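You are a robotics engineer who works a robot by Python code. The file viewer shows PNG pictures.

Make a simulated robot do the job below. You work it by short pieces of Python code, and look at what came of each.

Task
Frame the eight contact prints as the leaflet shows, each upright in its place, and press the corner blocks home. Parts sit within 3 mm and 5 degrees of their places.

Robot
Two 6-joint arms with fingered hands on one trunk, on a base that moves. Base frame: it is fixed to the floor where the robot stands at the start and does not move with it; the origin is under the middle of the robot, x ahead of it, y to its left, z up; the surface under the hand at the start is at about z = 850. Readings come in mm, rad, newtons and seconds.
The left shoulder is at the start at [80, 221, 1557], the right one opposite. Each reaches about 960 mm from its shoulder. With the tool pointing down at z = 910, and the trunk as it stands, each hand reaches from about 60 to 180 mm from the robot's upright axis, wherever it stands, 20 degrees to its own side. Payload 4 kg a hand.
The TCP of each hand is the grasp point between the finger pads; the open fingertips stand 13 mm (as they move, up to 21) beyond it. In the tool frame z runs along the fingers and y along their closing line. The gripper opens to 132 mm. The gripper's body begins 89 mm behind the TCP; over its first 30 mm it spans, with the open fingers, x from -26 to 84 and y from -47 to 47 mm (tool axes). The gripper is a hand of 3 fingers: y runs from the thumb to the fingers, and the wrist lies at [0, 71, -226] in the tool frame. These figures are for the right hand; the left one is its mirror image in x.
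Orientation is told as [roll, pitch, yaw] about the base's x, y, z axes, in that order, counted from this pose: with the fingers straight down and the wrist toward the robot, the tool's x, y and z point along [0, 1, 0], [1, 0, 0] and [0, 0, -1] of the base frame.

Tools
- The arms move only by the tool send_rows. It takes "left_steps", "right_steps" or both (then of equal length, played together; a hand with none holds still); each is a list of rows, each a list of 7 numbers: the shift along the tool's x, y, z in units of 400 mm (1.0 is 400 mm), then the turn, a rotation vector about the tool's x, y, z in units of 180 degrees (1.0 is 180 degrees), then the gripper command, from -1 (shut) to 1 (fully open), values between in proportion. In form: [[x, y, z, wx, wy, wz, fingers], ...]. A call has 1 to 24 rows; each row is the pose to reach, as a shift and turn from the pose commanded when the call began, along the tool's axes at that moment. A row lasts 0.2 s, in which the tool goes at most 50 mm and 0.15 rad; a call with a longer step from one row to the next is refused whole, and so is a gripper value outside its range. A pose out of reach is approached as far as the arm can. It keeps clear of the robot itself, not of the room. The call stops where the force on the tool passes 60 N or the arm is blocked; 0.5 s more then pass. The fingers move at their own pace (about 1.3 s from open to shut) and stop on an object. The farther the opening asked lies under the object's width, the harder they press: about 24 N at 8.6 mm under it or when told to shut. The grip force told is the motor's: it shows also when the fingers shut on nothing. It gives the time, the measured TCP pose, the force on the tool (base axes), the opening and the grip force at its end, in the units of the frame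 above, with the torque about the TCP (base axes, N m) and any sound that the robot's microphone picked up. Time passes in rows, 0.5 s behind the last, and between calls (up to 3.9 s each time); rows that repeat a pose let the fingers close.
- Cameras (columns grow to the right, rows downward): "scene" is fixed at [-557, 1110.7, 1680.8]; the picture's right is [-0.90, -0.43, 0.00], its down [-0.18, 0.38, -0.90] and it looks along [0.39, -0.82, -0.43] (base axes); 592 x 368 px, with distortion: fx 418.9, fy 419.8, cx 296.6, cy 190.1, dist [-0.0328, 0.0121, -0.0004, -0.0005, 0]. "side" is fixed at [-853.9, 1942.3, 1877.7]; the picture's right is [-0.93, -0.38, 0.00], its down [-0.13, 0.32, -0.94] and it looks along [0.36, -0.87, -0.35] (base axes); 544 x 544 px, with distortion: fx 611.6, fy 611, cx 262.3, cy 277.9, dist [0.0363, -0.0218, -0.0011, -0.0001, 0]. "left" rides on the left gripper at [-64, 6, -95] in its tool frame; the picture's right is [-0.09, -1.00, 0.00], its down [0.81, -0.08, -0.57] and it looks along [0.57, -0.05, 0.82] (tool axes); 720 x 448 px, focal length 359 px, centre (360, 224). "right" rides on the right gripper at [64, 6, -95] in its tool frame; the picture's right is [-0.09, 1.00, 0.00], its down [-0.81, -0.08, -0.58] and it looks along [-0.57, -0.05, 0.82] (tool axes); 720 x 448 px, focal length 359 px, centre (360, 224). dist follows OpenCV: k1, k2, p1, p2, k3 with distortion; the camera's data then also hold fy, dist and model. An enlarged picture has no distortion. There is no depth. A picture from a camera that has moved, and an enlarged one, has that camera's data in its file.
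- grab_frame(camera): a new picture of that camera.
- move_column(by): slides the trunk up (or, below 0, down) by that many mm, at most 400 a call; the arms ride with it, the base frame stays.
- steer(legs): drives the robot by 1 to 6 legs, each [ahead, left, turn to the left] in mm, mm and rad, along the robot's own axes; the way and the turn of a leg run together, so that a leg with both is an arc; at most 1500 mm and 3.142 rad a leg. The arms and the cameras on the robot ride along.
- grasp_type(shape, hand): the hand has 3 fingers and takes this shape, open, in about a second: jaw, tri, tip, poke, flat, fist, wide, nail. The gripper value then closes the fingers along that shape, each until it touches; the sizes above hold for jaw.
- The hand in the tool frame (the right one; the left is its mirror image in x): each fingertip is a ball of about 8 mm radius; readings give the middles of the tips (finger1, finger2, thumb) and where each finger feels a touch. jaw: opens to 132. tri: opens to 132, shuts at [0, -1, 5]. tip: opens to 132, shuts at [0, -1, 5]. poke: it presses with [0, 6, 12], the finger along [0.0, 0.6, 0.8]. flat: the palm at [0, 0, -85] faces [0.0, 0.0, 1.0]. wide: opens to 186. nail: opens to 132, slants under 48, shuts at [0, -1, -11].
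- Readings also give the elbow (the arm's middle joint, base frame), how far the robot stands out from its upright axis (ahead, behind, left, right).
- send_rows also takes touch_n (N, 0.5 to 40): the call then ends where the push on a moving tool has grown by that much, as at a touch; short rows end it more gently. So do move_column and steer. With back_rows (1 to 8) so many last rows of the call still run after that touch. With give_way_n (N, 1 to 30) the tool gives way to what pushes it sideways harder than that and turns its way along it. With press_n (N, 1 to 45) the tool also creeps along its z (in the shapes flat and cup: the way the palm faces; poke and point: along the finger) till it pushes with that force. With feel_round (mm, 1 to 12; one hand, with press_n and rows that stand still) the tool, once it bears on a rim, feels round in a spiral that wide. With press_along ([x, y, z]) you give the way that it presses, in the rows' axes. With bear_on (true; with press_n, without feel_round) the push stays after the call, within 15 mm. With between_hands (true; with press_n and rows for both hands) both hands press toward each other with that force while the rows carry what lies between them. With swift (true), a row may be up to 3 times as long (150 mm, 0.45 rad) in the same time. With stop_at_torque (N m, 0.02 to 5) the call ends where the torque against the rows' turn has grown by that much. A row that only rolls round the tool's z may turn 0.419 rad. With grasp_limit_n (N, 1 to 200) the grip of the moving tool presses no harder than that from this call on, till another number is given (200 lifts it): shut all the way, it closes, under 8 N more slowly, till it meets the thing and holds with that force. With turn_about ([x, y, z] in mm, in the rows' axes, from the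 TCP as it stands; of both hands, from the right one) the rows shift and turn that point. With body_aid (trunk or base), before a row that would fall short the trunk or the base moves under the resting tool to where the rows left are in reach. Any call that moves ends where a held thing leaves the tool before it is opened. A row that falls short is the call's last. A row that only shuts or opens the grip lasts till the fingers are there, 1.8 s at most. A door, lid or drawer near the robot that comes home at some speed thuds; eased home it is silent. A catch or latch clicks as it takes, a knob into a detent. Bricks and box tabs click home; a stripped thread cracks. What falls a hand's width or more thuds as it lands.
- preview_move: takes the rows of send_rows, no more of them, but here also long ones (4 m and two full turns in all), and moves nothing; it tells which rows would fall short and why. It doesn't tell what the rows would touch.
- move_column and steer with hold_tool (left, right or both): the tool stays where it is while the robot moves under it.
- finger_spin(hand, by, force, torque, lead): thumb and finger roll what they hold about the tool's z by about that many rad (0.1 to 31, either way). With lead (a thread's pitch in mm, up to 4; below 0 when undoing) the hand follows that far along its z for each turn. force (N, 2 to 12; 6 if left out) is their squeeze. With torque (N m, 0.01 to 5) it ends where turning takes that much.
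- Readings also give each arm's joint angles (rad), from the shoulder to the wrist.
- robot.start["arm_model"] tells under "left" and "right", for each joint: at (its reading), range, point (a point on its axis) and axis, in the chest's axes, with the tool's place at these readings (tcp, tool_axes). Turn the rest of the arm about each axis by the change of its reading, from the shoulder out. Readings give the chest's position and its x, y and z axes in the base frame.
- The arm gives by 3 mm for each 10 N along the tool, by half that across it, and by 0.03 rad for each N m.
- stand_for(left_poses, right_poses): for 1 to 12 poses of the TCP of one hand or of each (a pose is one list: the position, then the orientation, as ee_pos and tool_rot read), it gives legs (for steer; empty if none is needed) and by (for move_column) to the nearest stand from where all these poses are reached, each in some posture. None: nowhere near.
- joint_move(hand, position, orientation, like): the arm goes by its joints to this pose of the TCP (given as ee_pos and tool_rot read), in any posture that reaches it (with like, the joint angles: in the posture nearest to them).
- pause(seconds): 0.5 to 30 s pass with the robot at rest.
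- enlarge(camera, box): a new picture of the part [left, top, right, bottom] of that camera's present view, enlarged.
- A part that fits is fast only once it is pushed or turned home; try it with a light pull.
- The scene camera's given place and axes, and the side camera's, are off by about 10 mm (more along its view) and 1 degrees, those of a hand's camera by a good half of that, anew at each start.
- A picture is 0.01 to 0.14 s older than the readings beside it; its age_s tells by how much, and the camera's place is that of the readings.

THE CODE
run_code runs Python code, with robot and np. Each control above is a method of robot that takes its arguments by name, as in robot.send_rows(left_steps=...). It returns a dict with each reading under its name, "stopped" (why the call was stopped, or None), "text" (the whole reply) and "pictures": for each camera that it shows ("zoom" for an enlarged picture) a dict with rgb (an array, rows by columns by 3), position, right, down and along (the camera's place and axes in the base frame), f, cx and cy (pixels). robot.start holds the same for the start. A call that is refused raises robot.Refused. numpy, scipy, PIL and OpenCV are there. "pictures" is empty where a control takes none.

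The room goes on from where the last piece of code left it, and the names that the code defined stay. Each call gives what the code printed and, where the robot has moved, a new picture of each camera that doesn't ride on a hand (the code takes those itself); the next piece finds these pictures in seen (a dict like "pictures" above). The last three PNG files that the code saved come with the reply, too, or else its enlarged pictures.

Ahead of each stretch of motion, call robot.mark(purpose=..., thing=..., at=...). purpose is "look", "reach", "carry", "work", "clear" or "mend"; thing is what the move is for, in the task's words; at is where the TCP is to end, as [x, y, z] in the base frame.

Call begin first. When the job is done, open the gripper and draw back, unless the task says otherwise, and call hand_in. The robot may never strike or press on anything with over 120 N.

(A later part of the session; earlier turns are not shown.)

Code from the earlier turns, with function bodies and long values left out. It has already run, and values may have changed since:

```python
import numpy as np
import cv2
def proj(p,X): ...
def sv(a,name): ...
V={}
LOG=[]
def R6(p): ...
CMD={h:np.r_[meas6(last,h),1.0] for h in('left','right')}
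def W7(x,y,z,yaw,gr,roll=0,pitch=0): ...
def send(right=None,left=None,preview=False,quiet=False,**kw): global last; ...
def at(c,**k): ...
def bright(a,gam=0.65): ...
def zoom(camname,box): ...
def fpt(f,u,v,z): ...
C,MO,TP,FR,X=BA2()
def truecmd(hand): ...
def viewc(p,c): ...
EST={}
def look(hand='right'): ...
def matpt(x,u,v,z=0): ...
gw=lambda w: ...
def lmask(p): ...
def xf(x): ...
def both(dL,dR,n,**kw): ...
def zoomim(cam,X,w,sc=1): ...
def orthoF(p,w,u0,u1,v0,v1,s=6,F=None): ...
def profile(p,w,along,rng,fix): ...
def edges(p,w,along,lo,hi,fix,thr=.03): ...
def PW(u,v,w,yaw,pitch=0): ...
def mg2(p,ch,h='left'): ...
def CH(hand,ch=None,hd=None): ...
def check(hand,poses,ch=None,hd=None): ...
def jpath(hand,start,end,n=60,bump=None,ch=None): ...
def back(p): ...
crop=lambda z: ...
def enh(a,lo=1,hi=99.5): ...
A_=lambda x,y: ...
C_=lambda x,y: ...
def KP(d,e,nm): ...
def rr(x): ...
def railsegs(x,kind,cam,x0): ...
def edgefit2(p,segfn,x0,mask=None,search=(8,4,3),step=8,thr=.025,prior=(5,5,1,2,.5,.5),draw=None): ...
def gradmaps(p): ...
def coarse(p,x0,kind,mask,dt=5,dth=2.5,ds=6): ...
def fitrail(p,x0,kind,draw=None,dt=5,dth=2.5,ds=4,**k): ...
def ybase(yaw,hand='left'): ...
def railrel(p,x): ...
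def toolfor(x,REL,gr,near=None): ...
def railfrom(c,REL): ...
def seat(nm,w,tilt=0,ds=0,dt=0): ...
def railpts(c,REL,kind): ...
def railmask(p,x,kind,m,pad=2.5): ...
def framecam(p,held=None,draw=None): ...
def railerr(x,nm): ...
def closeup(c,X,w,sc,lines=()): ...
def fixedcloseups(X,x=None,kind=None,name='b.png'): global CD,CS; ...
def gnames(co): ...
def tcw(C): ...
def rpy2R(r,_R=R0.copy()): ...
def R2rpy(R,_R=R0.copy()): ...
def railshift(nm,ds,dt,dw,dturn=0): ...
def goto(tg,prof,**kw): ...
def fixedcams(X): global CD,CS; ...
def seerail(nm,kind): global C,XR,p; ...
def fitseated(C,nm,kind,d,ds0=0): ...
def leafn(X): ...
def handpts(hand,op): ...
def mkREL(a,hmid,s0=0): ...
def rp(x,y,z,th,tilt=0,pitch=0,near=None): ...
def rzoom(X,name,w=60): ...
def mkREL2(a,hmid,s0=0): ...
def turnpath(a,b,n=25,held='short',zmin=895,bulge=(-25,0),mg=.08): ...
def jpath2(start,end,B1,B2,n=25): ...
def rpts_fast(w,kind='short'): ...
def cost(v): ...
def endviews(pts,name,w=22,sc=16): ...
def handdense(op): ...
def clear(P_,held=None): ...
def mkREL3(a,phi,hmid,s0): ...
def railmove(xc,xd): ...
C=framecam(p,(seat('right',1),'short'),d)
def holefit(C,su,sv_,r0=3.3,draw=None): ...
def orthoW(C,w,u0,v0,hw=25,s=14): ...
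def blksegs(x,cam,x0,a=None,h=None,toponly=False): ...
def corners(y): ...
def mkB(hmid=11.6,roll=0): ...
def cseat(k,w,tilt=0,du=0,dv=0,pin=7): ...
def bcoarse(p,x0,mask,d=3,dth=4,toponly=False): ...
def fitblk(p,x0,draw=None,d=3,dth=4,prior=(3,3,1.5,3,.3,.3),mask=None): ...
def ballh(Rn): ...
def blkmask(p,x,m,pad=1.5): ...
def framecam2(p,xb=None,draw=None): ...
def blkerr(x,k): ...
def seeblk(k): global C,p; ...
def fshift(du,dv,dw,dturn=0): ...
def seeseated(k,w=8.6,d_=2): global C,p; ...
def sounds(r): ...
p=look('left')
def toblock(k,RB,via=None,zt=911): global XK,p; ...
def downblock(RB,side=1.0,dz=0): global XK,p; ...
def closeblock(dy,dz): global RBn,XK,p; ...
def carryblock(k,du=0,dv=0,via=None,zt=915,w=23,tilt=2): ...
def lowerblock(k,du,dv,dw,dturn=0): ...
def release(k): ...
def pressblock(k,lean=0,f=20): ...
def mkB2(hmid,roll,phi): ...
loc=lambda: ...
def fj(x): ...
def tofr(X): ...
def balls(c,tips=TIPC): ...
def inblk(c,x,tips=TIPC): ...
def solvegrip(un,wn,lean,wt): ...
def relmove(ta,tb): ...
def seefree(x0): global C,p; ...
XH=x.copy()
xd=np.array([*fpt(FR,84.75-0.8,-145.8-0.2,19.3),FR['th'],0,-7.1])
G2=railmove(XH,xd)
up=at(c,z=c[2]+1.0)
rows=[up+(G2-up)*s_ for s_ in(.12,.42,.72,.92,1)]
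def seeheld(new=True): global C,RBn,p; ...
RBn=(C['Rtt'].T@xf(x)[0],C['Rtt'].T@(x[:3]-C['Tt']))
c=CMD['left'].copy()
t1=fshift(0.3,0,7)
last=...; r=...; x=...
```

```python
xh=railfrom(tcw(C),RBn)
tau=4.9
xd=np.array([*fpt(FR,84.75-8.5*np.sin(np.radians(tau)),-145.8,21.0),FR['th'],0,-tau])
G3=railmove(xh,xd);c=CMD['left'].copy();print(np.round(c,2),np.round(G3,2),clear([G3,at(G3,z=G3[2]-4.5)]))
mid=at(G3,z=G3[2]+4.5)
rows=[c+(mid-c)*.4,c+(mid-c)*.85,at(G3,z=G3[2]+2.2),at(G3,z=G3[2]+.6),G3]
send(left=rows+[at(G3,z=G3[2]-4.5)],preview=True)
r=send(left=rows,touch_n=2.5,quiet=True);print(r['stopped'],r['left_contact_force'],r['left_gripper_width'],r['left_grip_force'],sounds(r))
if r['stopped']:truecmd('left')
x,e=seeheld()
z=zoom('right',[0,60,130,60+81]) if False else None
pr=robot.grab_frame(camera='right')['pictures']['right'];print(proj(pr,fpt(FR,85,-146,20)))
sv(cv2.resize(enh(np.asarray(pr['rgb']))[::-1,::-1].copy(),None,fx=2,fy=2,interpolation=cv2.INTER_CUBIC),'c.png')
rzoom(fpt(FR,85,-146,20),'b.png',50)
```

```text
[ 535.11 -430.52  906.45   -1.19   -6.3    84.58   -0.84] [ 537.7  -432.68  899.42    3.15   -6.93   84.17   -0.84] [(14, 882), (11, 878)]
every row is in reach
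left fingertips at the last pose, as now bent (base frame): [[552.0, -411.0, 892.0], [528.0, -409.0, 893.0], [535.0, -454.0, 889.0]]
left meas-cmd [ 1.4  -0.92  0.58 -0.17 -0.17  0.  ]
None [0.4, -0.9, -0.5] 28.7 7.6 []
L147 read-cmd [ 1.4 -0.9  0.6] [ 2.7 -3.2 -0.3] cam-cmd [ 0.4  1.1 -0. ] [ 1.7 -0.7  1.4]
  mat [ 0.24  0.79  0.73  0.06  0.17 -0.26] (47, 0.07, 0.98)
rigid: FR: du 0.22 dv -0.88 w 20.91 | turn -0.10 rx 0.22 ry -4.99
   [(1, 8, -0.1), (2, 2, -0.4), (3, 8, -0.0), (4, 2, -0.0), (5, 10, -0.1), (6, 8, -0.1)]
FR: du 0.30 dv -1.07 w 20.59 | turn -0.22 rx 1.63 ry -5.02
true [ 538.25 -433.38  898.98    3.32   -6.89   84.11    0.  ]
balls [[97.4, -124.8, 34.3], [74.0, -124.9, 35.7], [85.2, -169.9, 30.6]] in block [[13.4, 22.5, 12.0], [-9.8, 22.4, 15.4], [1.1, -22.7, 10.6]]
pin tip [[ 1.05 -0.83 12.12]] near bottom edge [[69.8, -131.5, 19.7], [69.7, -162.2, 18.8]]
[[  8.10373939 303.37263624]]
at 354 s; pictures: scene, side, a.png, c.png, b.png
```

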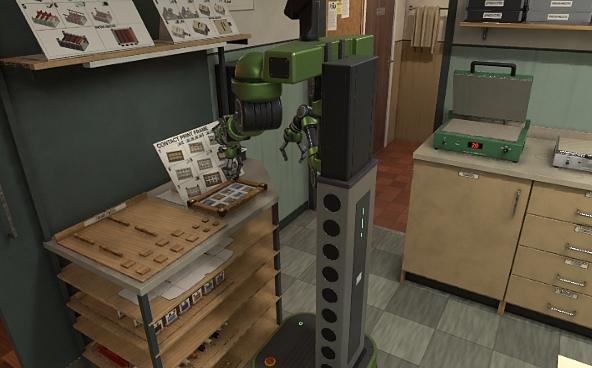

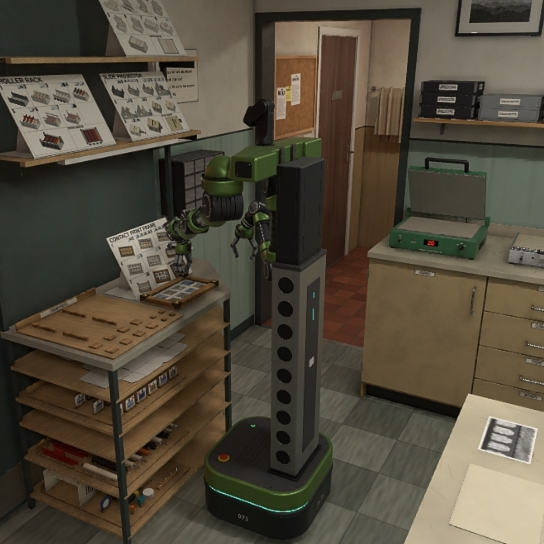

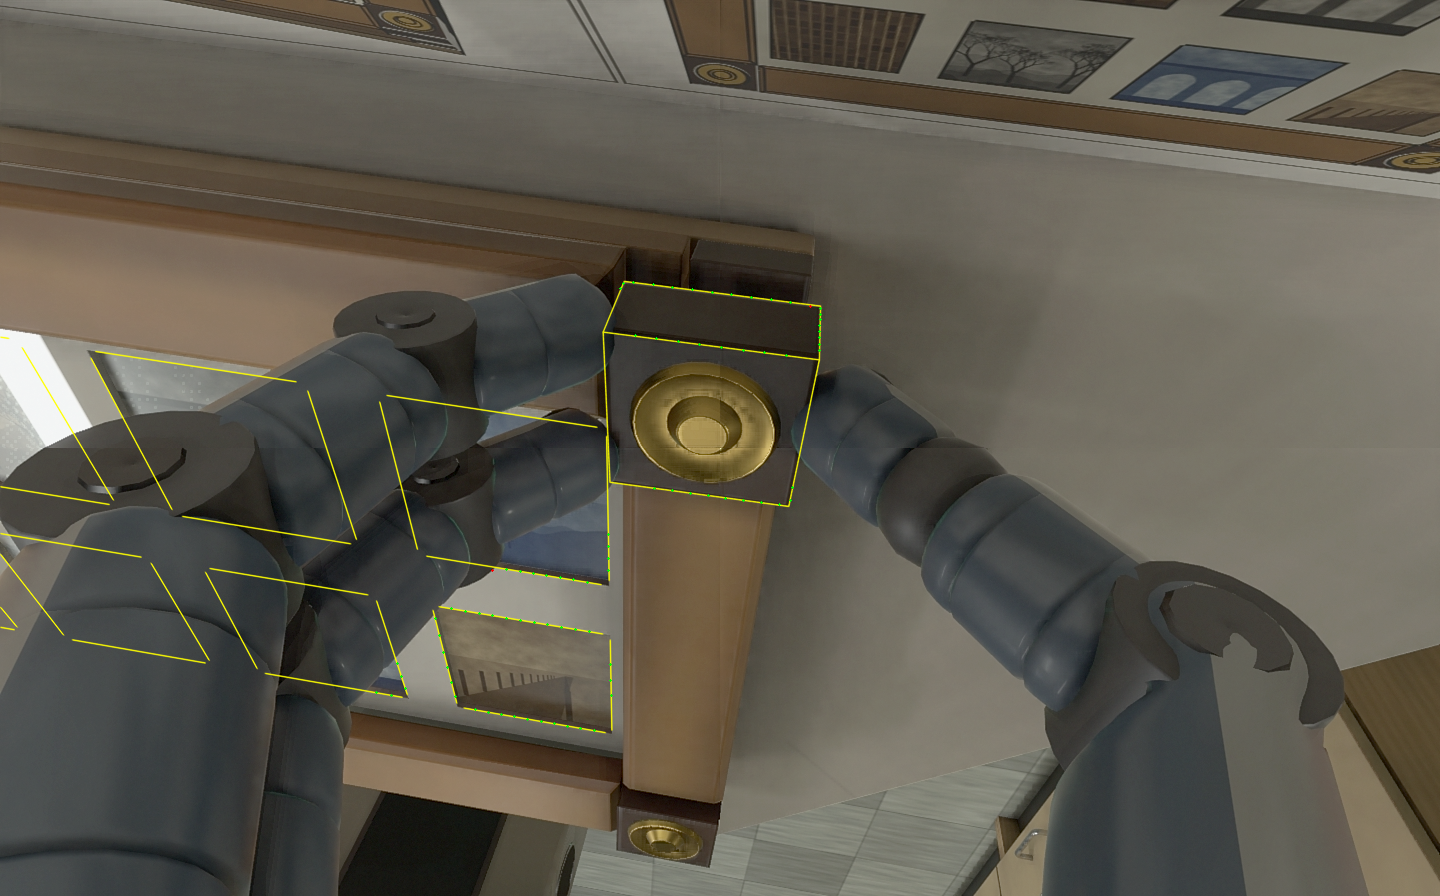

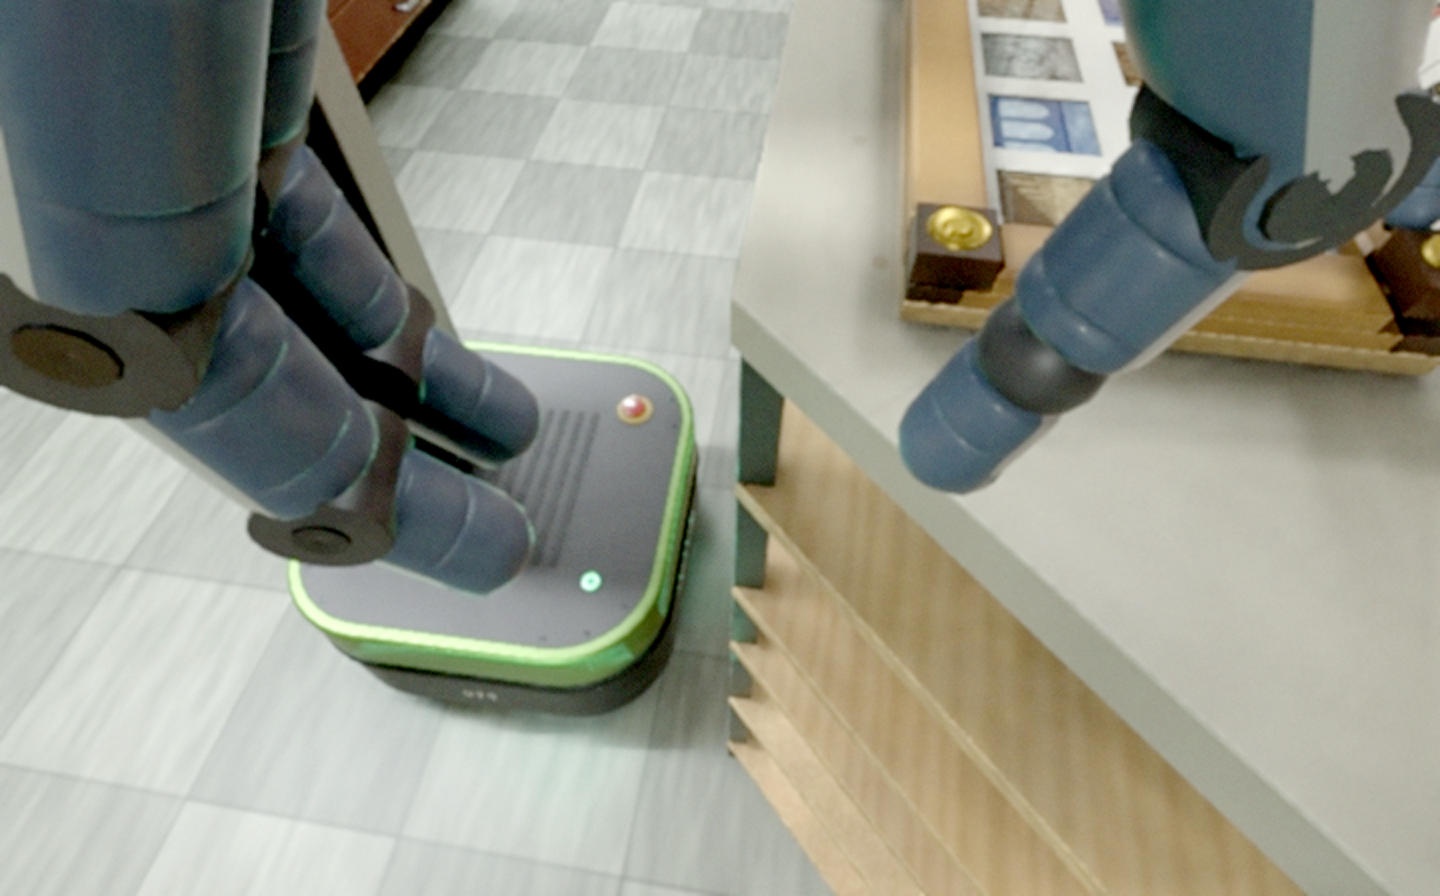

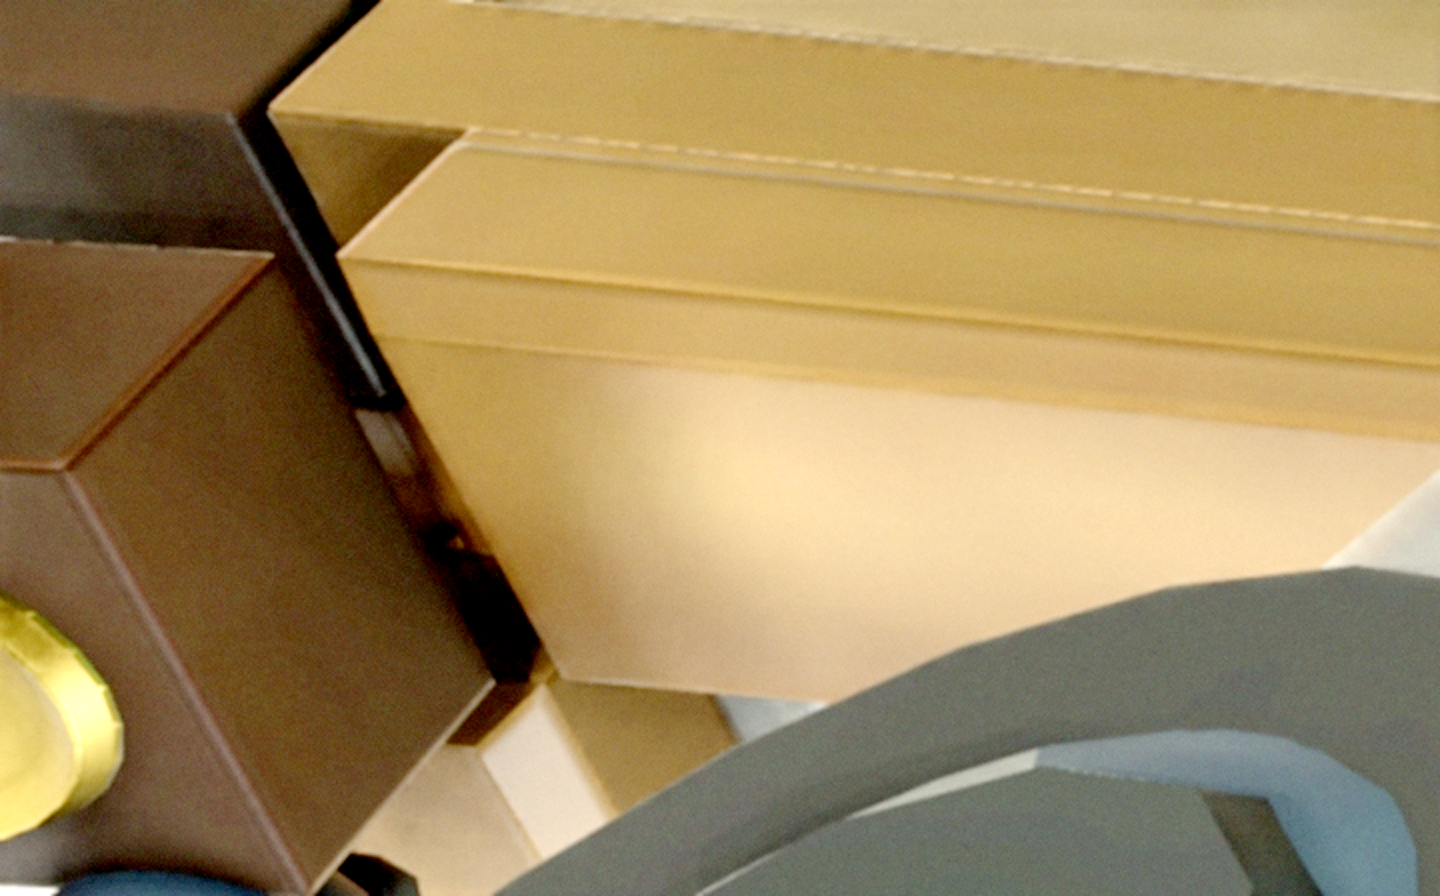

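```python
t1=fshift(-0.6,0.45,-1.2);t2=fshift(-0.6,0.45,-4.3)
r=send(left=[t1]+[t1+(t2-t1)*s_ for s_ in(.35,.7,1)],touch_n=2.5,quiet=True);print(r['stopped'],r['left_contact_force'],r['left_gripper_width'],r['left_grip_force'],sounds(r),[l for l in r['text'].split('\n') if 'touch' in l or 'torque' in l])
if r['stopped']:truecmd('left')
x,e=seeheld()
rzoom(fpt(FR,85,-146,20),'b.png',50)
```

```text
left meas-cmd [ 1.05  0.68  0.68 -0.05 -0.17 -0.06]
None [-0.2, -0.2, 0.3] 28.5 7.5 [] ['left_wrist_torque: [-0.02, 0.01, -0.02]', 'left_touch: [[-11.3, 15.3, 3.5], [11.3, 14.8, 6.0], [0.0, -16.3, 3.7]]', 'right_wrist_torque: [-0.01, 0.03, 0.0]']
L148 read-cmd [1.  0.7 0.7] [ 2.9 -1.3 -1.1] cam-cmd [-0.7  0.8  1. ] [ 3.4 -1.2  2. ]
  mat [ 0.12  0.33  0.6   0.05  0.17 -0.21] (47, 0.09, 1.0)
rigid: FR: du -1.02 dv 0.57 w 17.34 | turn -0.09 rx 0.27 ry -5.00
   [(1, 8, 0.0), (2, 3, -0.5), (3, 8, 0.0), (4, 2, 0.1), (5, 10, -0.0), (6, 8, -0.0)]
FR: du -0.70 dv 0.42 w 16.97 | turn -0.38 rx 1.67 ry -5.84
true [ 537.16 -431.83  895.41    3.31   -6.93   84.12    0.  ]
balls [[96.2, -123.3, 30.8], [72.7, -123.4, 32.1], [83.9, -168.5, 27.0]] in block [[13.3, 22.5, 11.9], [-9.9, 22.3, 15.6], [1.1, -22.8, 10.6]]
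pin tip [[0.17 0.66 8.51]] near bottom edge [[68.8, -129.9, 15.8], [68.7, -160.6, 15.0]]
at 356 s; pictures: scene, side, a.png, b.png
```

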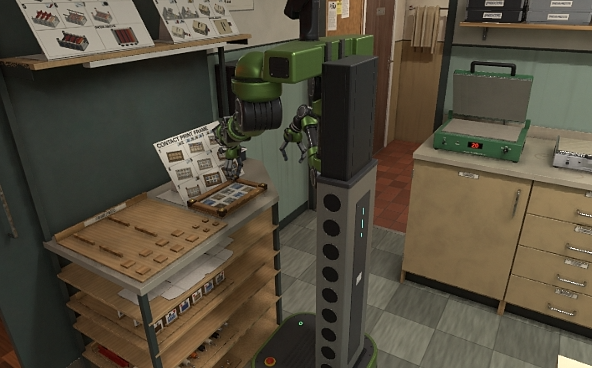

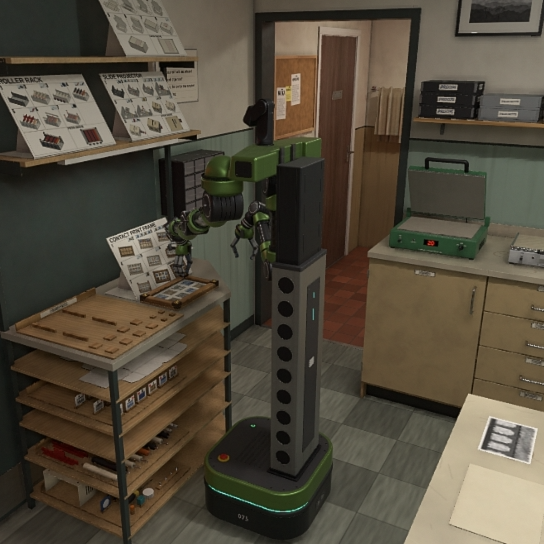

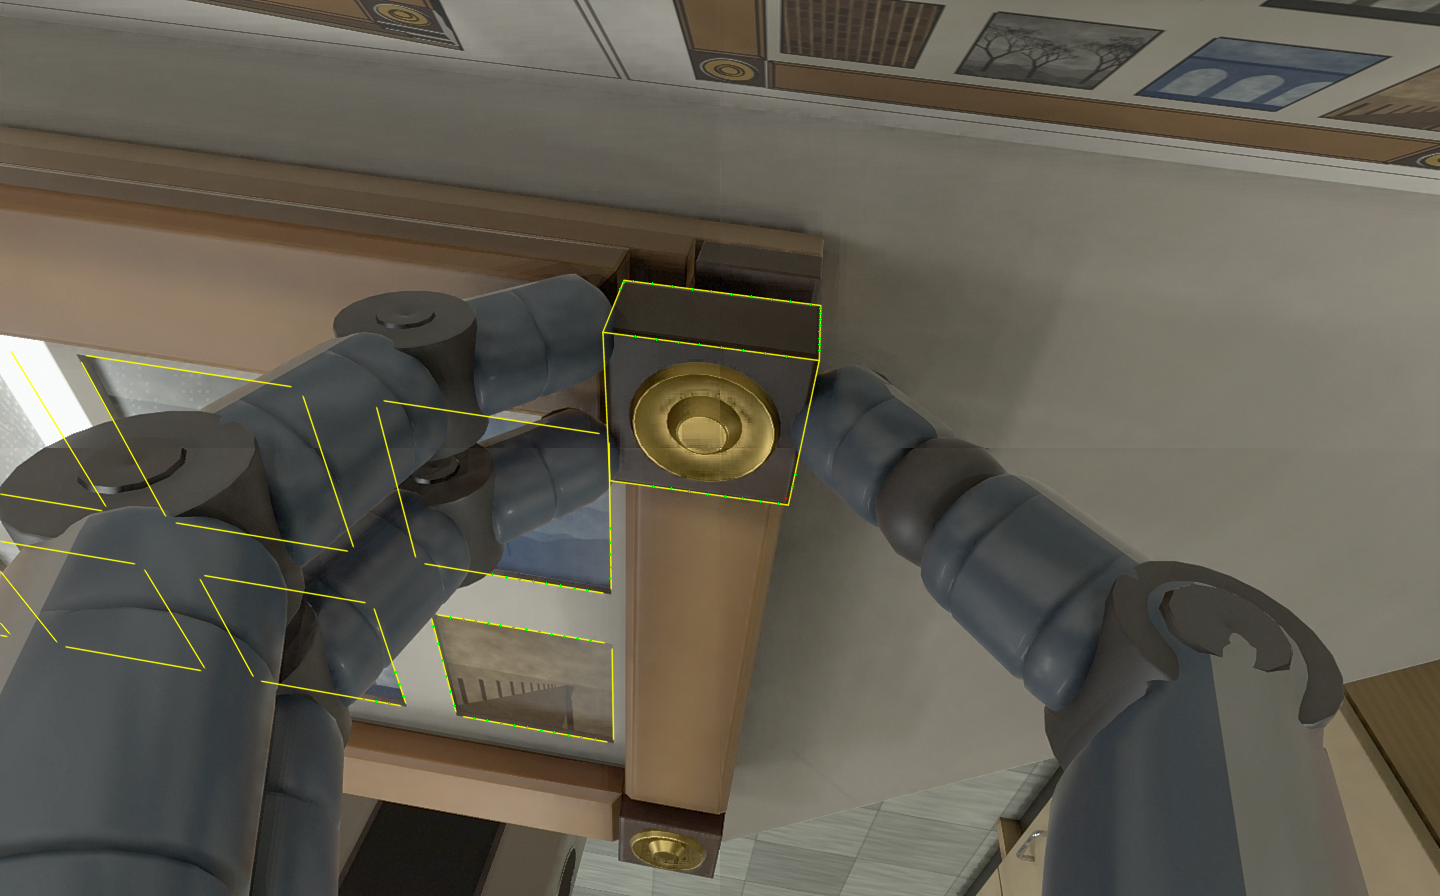

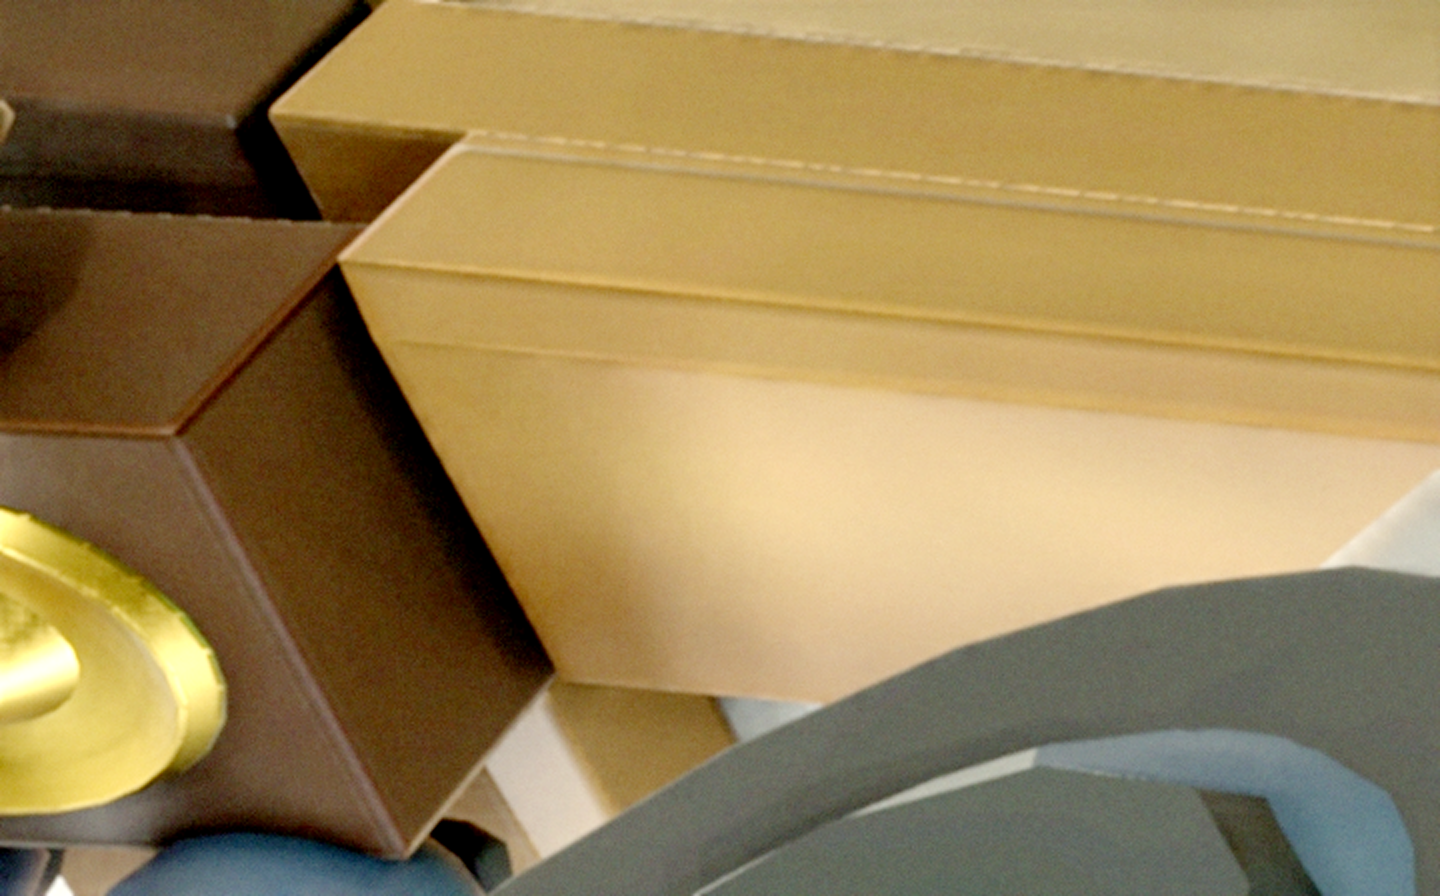

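```python
d=bright(np.asarray(p['rgb'])).copy()
uv=proj(C,fpt(FR,92,-146,8.6))[0];print(uv,d.shape)
x0_,y0_=int(uv[0]-130),int(uv[1]-90);S=5
crop=cv2.resize(enh(d[y0_:y0_+170,x0_:x0_+270].copy()),None,fx=S,fy=S,interpolation=cv2.INTER_CUBIC)
def dl(img,cam,pts,col,off,S,close=False):
    q=(proj(cam,np.array(pts))-off+.5)*S-.5
    cv2.polylines(img,[np.round(q*16).astype(np.int32)],close,col,1,cv2.LINE_AA,4)
off=np.array([x0_,y0_])
dl(crop,C,[fpt(FR,u,v,8.6) for u,v in((79.4,-140.4),(100,-140.4),(100,-161),(79.4,-161))],(0,255,255),off,S,True)
dl(crop,C,[fpt(FR,100,-140.4,8.6),fpt(FR,100,-140.4,0),fpt(FR,100,-161,0),fpt(FR,100,-161,8.6)],(0,255,0),off,S)
dl(crop,C,[fpt(FR,80,-130,19.7),fpt(FR,96,-130,19.7),fpt(FR,100,-130,17),fpt(FR,100,-130,8.6)],(255,0,255),off,S)
sv(crop,'a.png')
# earlier views that show the FR hole and post directly
for k,q in V.items():
    if not k.startswith('L'):continue
    try:
        cam=viewc(q,q['est']);X=fpt(FR,84.75,-145.8,8.6);dist=(X-cam['position'])@cam['along'];uv=proj(cam,X)[0]
        if 40<dist<260 and 20<uv[0]<1420 and 20<uv[1]<880:print(k,round(dist),np.round(uv),np.round(q['est'][:3]))
    except Exception as ex:pass
```

```text
[728.59351521 306.42498886] (896, 1440, 3)
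L79 225 [1212.  757.] [ 382. -280.  899.]
L81 235 [1193.  719.] [ 380. -280.  911.]
L82 223 [1213.  771.] [ 382. -278.  895.]
L83 212 [1244.  805.] [ 381. -280.  883.]
L84 213 [1242.  808.] [ 382. -278.  883.]
L93 211 [670. 801.] [ 553. -285.  893.]
L94 205 [669. 827.] [ 553. -286.  886.]
L95 205 [672. 831.] [ 552. -284.  885.]
L96 205 [672. 831.] [ 552. -284.  885.]
L97 205 [668. 838.] [ 553. -283.  884.]
L140 131 [710. 340.] [ 535. -432.  898.]
L141 132 [718. 350.] [ 537. -431.  898.]
L142 132 [718. 350.] [ 537. -431.  898.]
L143 130 [725. 348.] [ 534. -431.  897.]
L144 131 [728. 358.] [ 536. -430.  897.]
L145 131 [732. 334.] [ 535. -430.  899.]
L146 136 [736. 316.] [ 535. -430.  906.]
L147 132 [723. 339.] [ 539. -433.  900.]
L148 128 [726. 343.] [ 537. -432.  896.]
at 356 s; pictures: a.png
```

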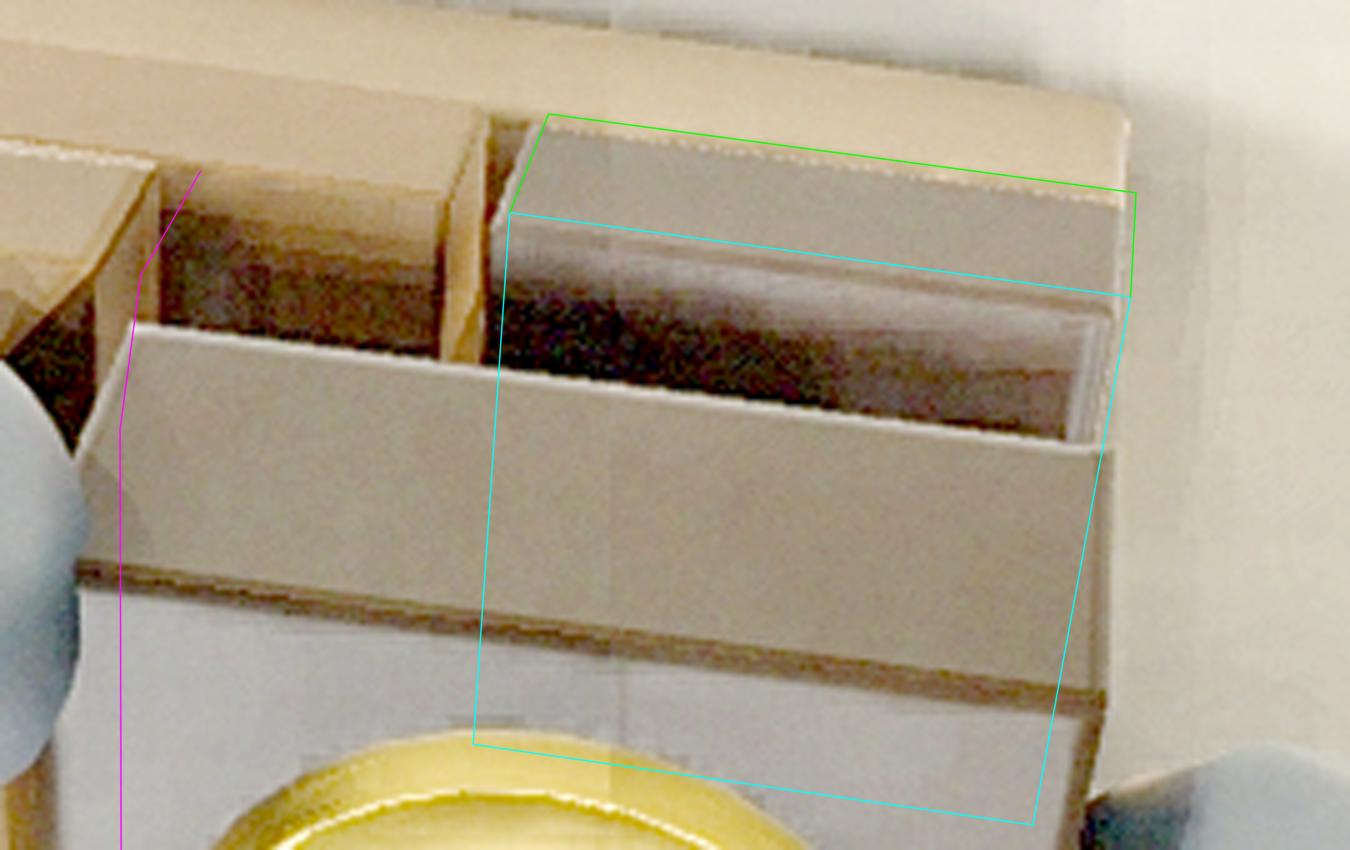

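```python
x,e=release('FR')
rzoom(fpt(FR,85,-146,20),'b.png',50)
```

```text
left meas-cmd [ 0.95  0.68  0.78 -0.05 -0.17 -0.06]
None [0.1, -0.2, -0.5] 38.3 []
L149 read-cmd [0.9 0.7 0.8] [ 2.9 -1.3 -1.1] cam-cmd [-0.8  0.8  1.2] [ 3.4 -1.   1.9]
  mat [-0.07  0.4   0.35  0.02  0.2  -0.15] (55, 0.08, 1.0)
   [(0, 10, -0.6), (1, 10, 0.3), (2, 10, -0.3), (3, 10, 0.2)]
FR: du -0.58 dv 0.49 w 10.19 | turn 1.39 rx 0.33 ry -0.82
at 357 s; pictures: scene, side, a.png, b.png
```

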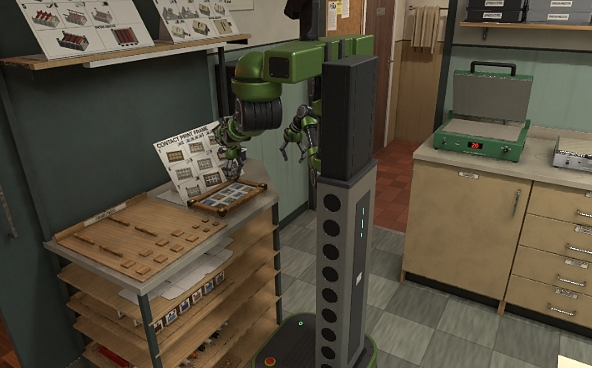

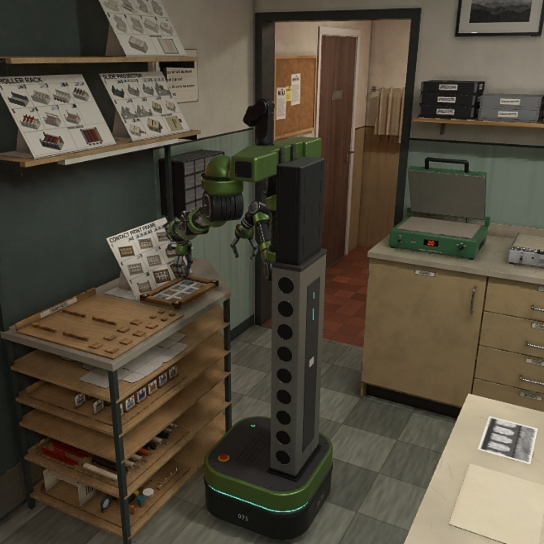

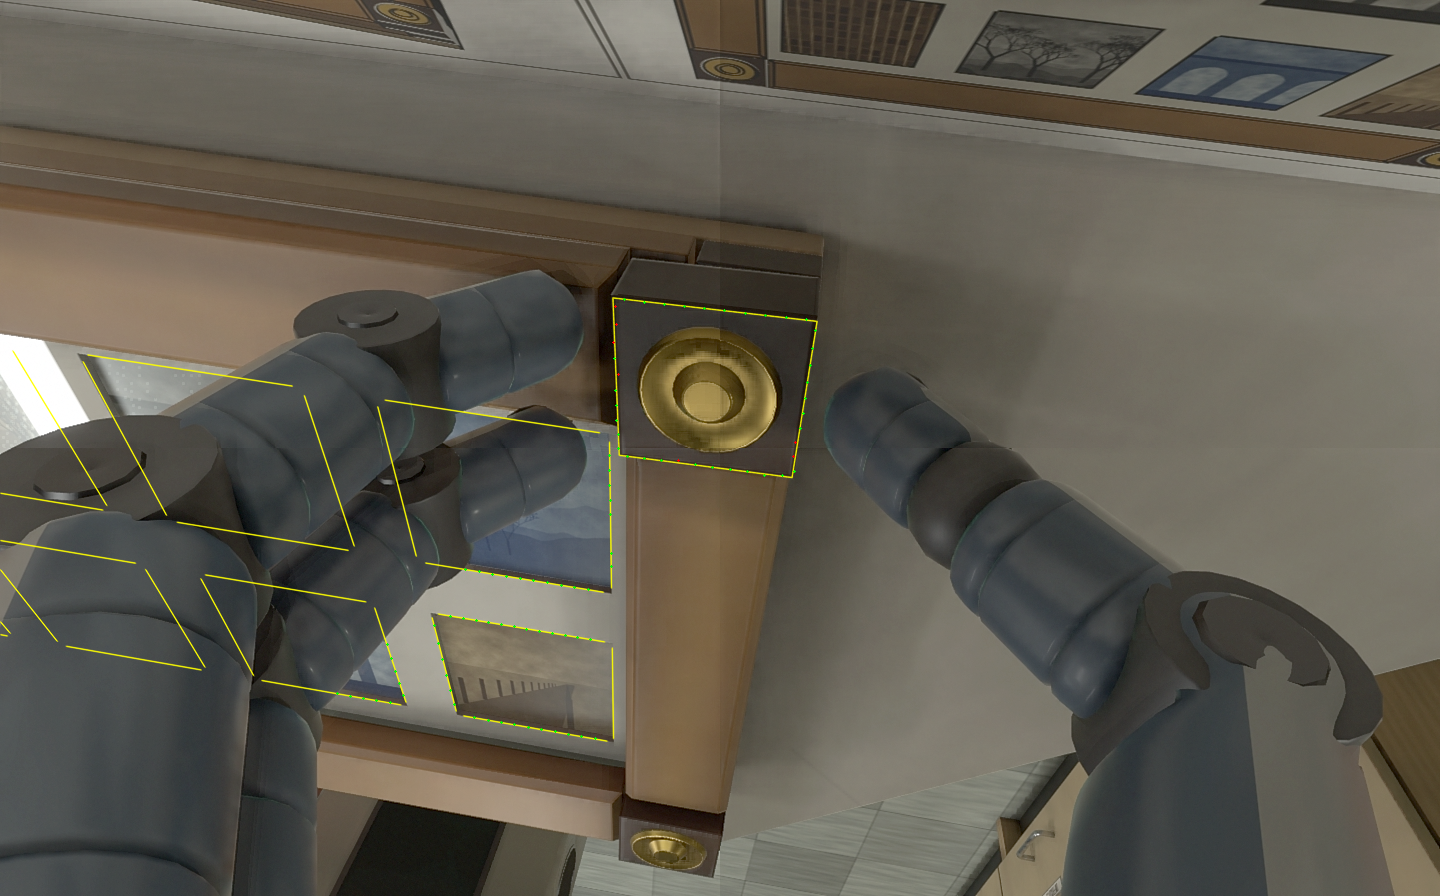

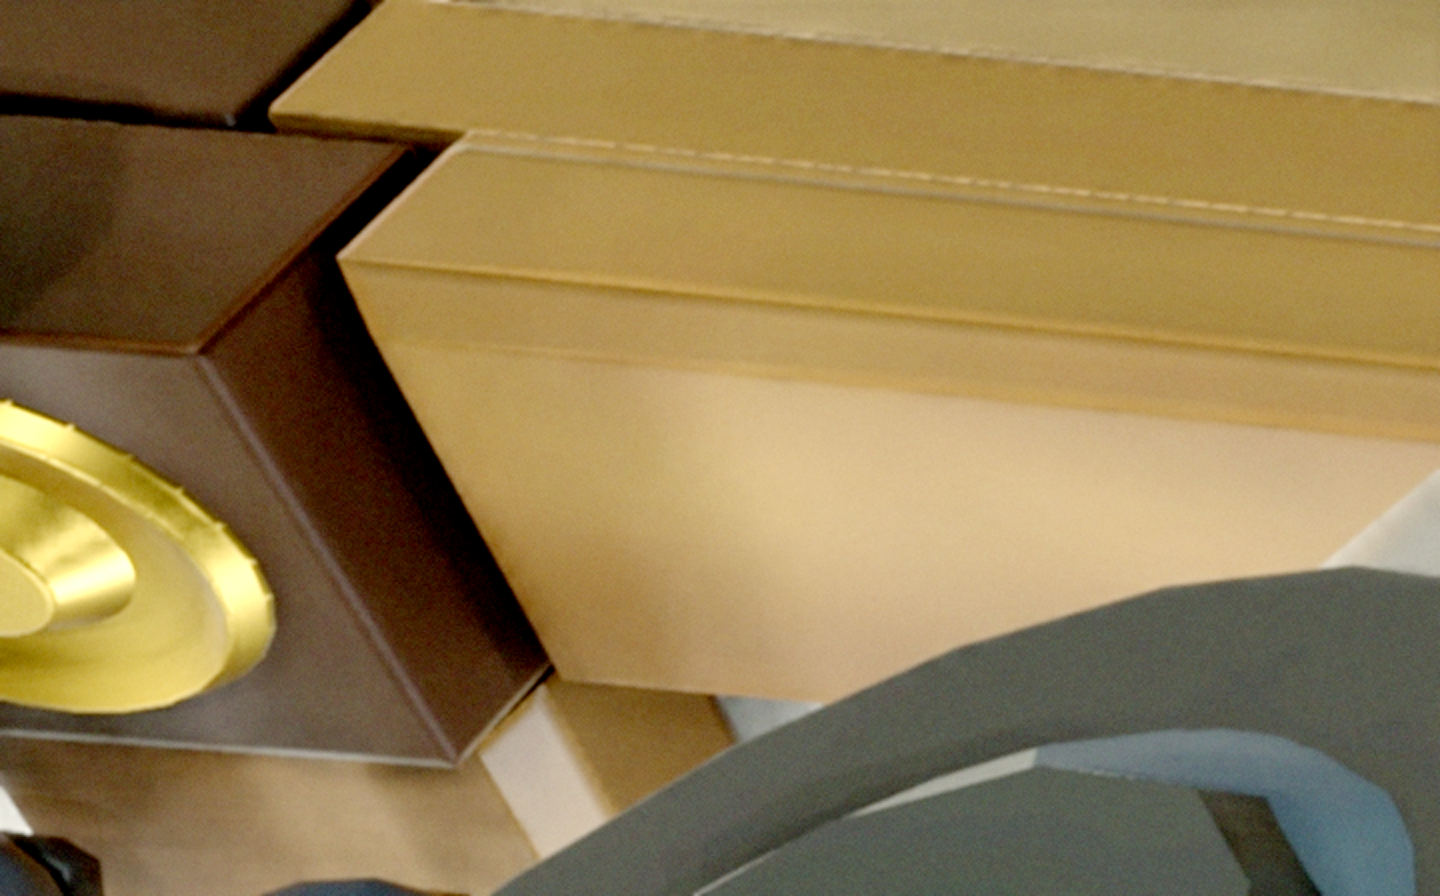

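```python
c=CMD['left'].copy();tc=tcw(C);tg=fpt(FR,84.75-0.4,-145.8+0.4,42.5)
P1=np.r_[tg+(c[:3]-tc[:3])*.5,0,0,FR['th']+90,gw(5)];print(np.round(P1,2),clear([P1,at(P1,z=P1[2]-10)]))
robot.mark(purpose='work',thing='corner block',at=[float(v) for v in P1[:3]-[0,0,5]])
rows=[at(c+(P1-c)*.6,z=c[2]+(P1[2]-c[2])*.8,g=gw(36)),at(P1,g=gw(20)),P1]
r=send(left=rows,grasp_limit_n=11,quiet=True);print(r['stopped'],r['left_contact_force'],r['left_gripper_width'],r['left_ee_pos'],sounds(r))
if r['stopped'] is None and abs(r['left_contact_force'][2])<3:
    r=send(left=[P1]*7,press_n=20,quiet=True);print(r['stopped'],r['left_contact_force'],r['left_wrist_torque'],r['left_ee_pos'],r['left_gripper_width'],sounds(r))
truecmd('left')
p=look('left');sv(bright(np.asarray(p['rgb'])),'a.png')
rzoom(fpt(FR,85,-146,20),'b.png',50)
```

```text
[ 536.88 -431.29  904.      0.      0.     84.25   -0.95] [(24, 889), (19, 879)]
left meas-cmd [ 0.02  1.59 -0.2   0.11 -0.11 -0.03]
None [0.4, -0.7, -0.8] 4.6 [536.9, -429.7, 903.8] []
left meas-cmd [-0.08 -0.41 -2.   -0.11  0.   -0.03]
None [-5.5, 4.4, 20.6] [0.06, 0.05, 0.01] [536.8, -431.7, 902.0] 6.2 ['heard: snap']
truecmd [ 536.73 -430.14  890.03   -0.01    0.     84.25] was [ 536.88 -431.29  904.      0.      0.     84.25] rms 0.25
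L150 read-cmd [ 0.1 -1.6 12. ] [-0.1 -1.9 -0.4] cam-cmd [-1.7  0.7 10.9] [-1.4 -0.2  3.2]
at 362 s; pictures: scene, side, a.png, b.png
```

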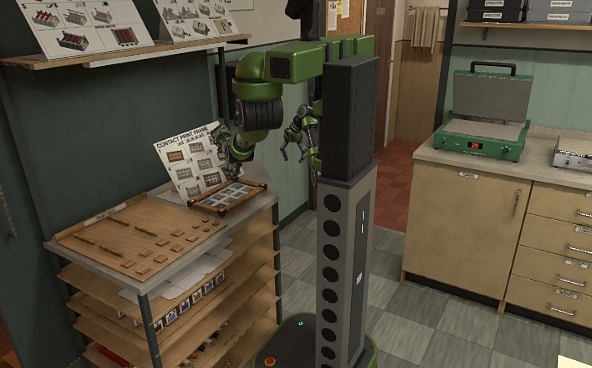

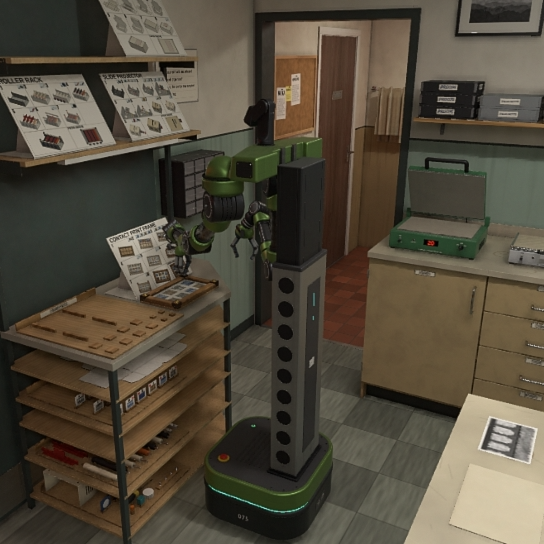

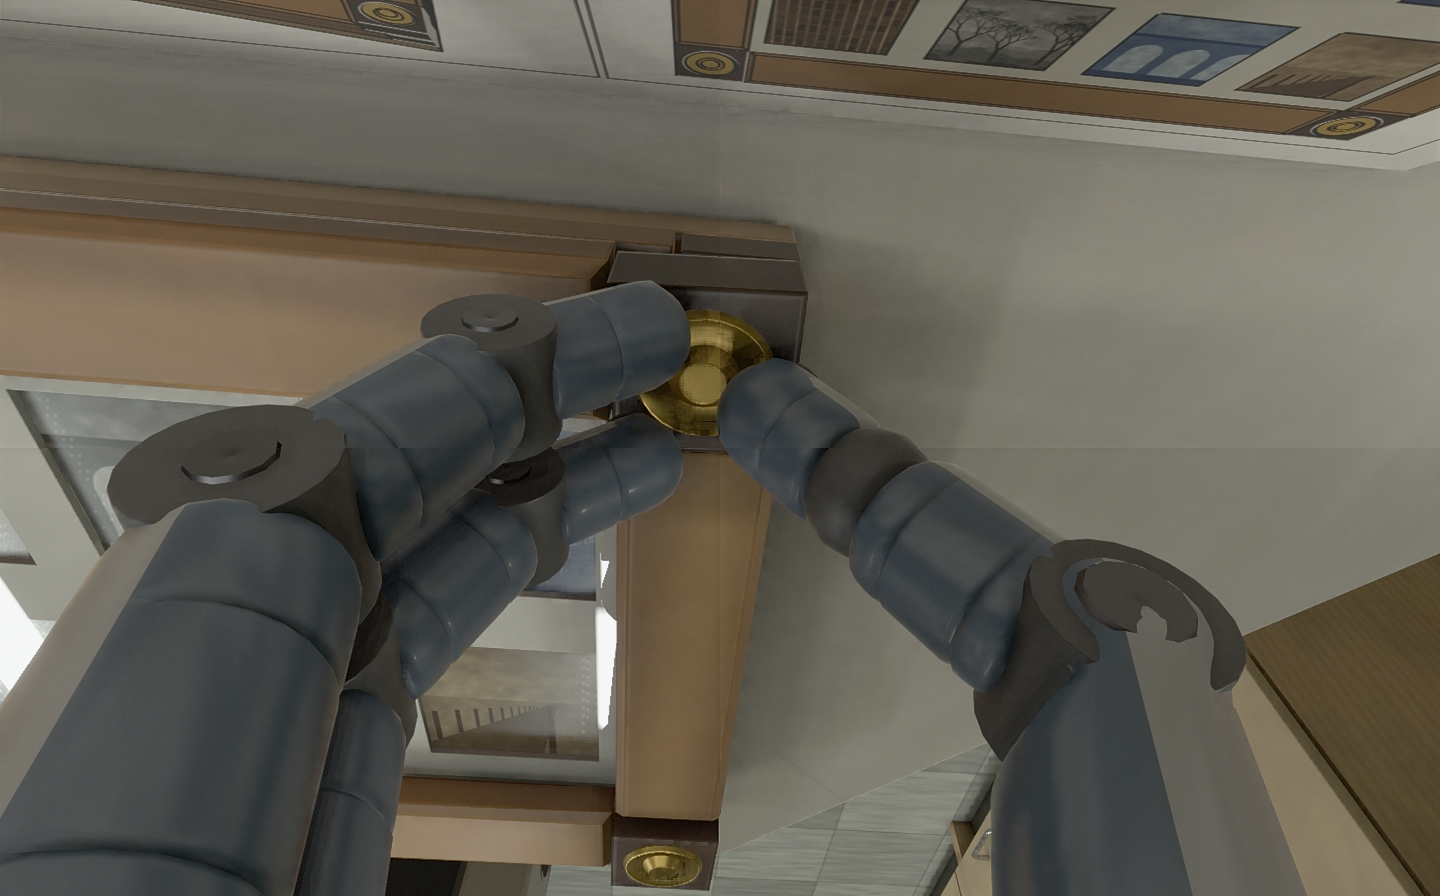

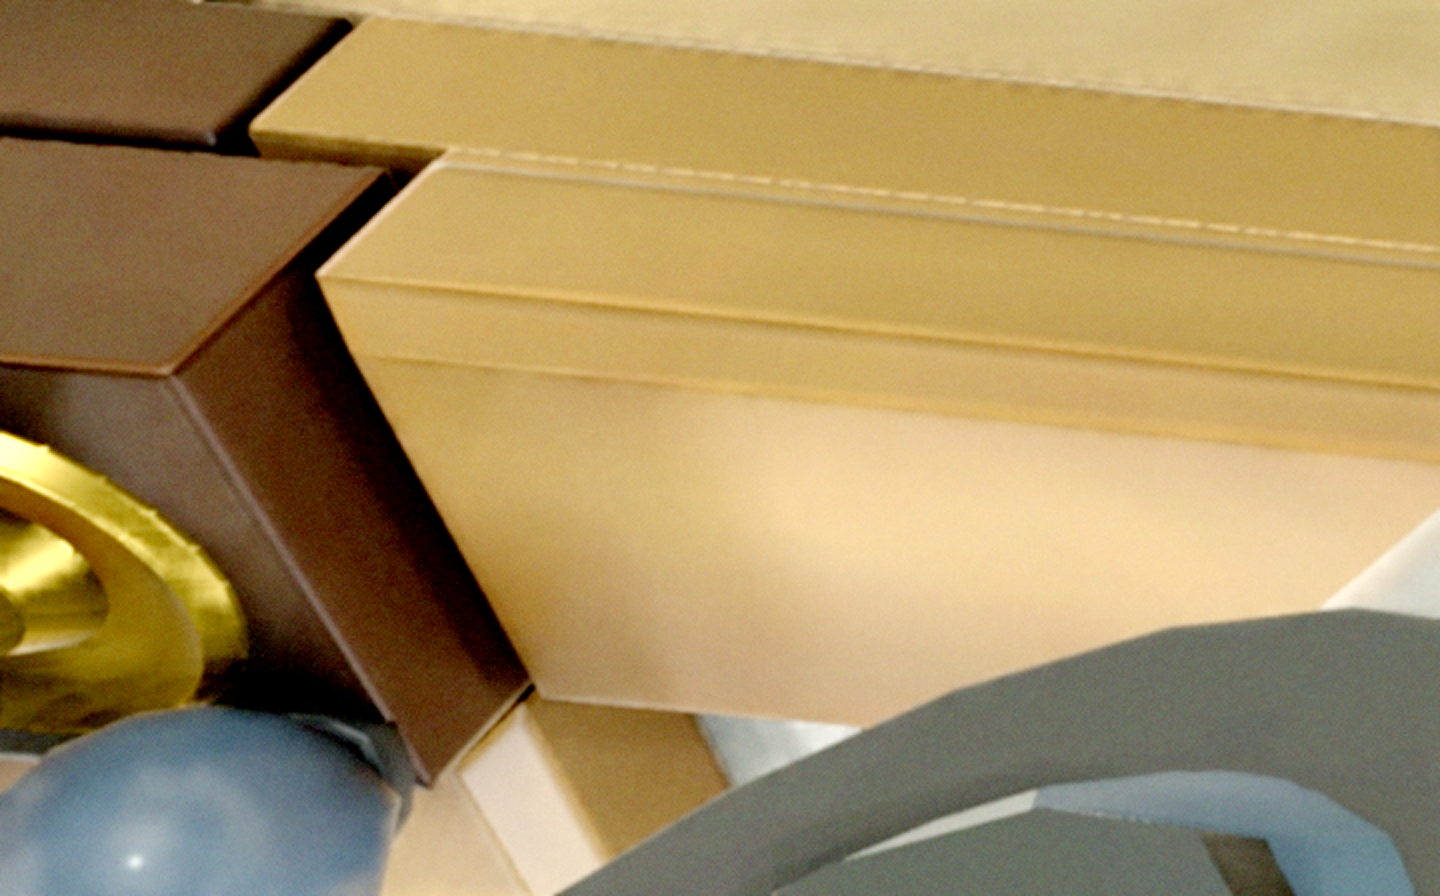

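```python
c=CMD['left'].copy()
def camat(q):
    R=R6(q);pos=q[:3]+R@[-64,6,-95];return pos,R@[-.09,-1,0],R@[.81,-.08,-.57],R@[.57,-.05,.82]
for E in (W7(510,-270,1075,84.25,1.0),W7(490,-250,1090,84.25,1.0,roll=-8),W7(470,-240,1090,84.25,1.0,roll=-12),W7(440,-230,1090,84.25,1.0,roll=-20)):
    pos,ri,dn,al=camat(E);out=[]
    for u,v in((100,161),(100,-161),(-100,161),(-100,-161)):
        d=fpt(FR,u,v,20)-pos;out.append((round(360+359*d@ri/(d@al)),round(224+359*d@dn/(d@al))))
    print(E,out,clear([E]))
```

```text
[ 510.   -270.   1075.      0.      0.     84.25    1.  ] [(138, -41), (618, 14), (193, 214), (519, 240)] [(147, 1060)]
[ 490.   -250.   1090.     -8.      0.     84.25    1.  ] [(184, -23), (617, 25), (211, 223), (536, 248)] [(182, 1073)]
[ 470.   -240.   1090.    -12.      0.     84.25    1.  ] [(198, -31), (625, 18), (216, 221), (549, 247)] [(200, 1072)]
[ 440.   -230.   1090.    -20.      0.     84.25    1.  ] [(216, -25), (619, 20), (220, 224), (563, 251)] [(227, 1070)]
at 362 s; pictures: none, as the robot has not moved
```

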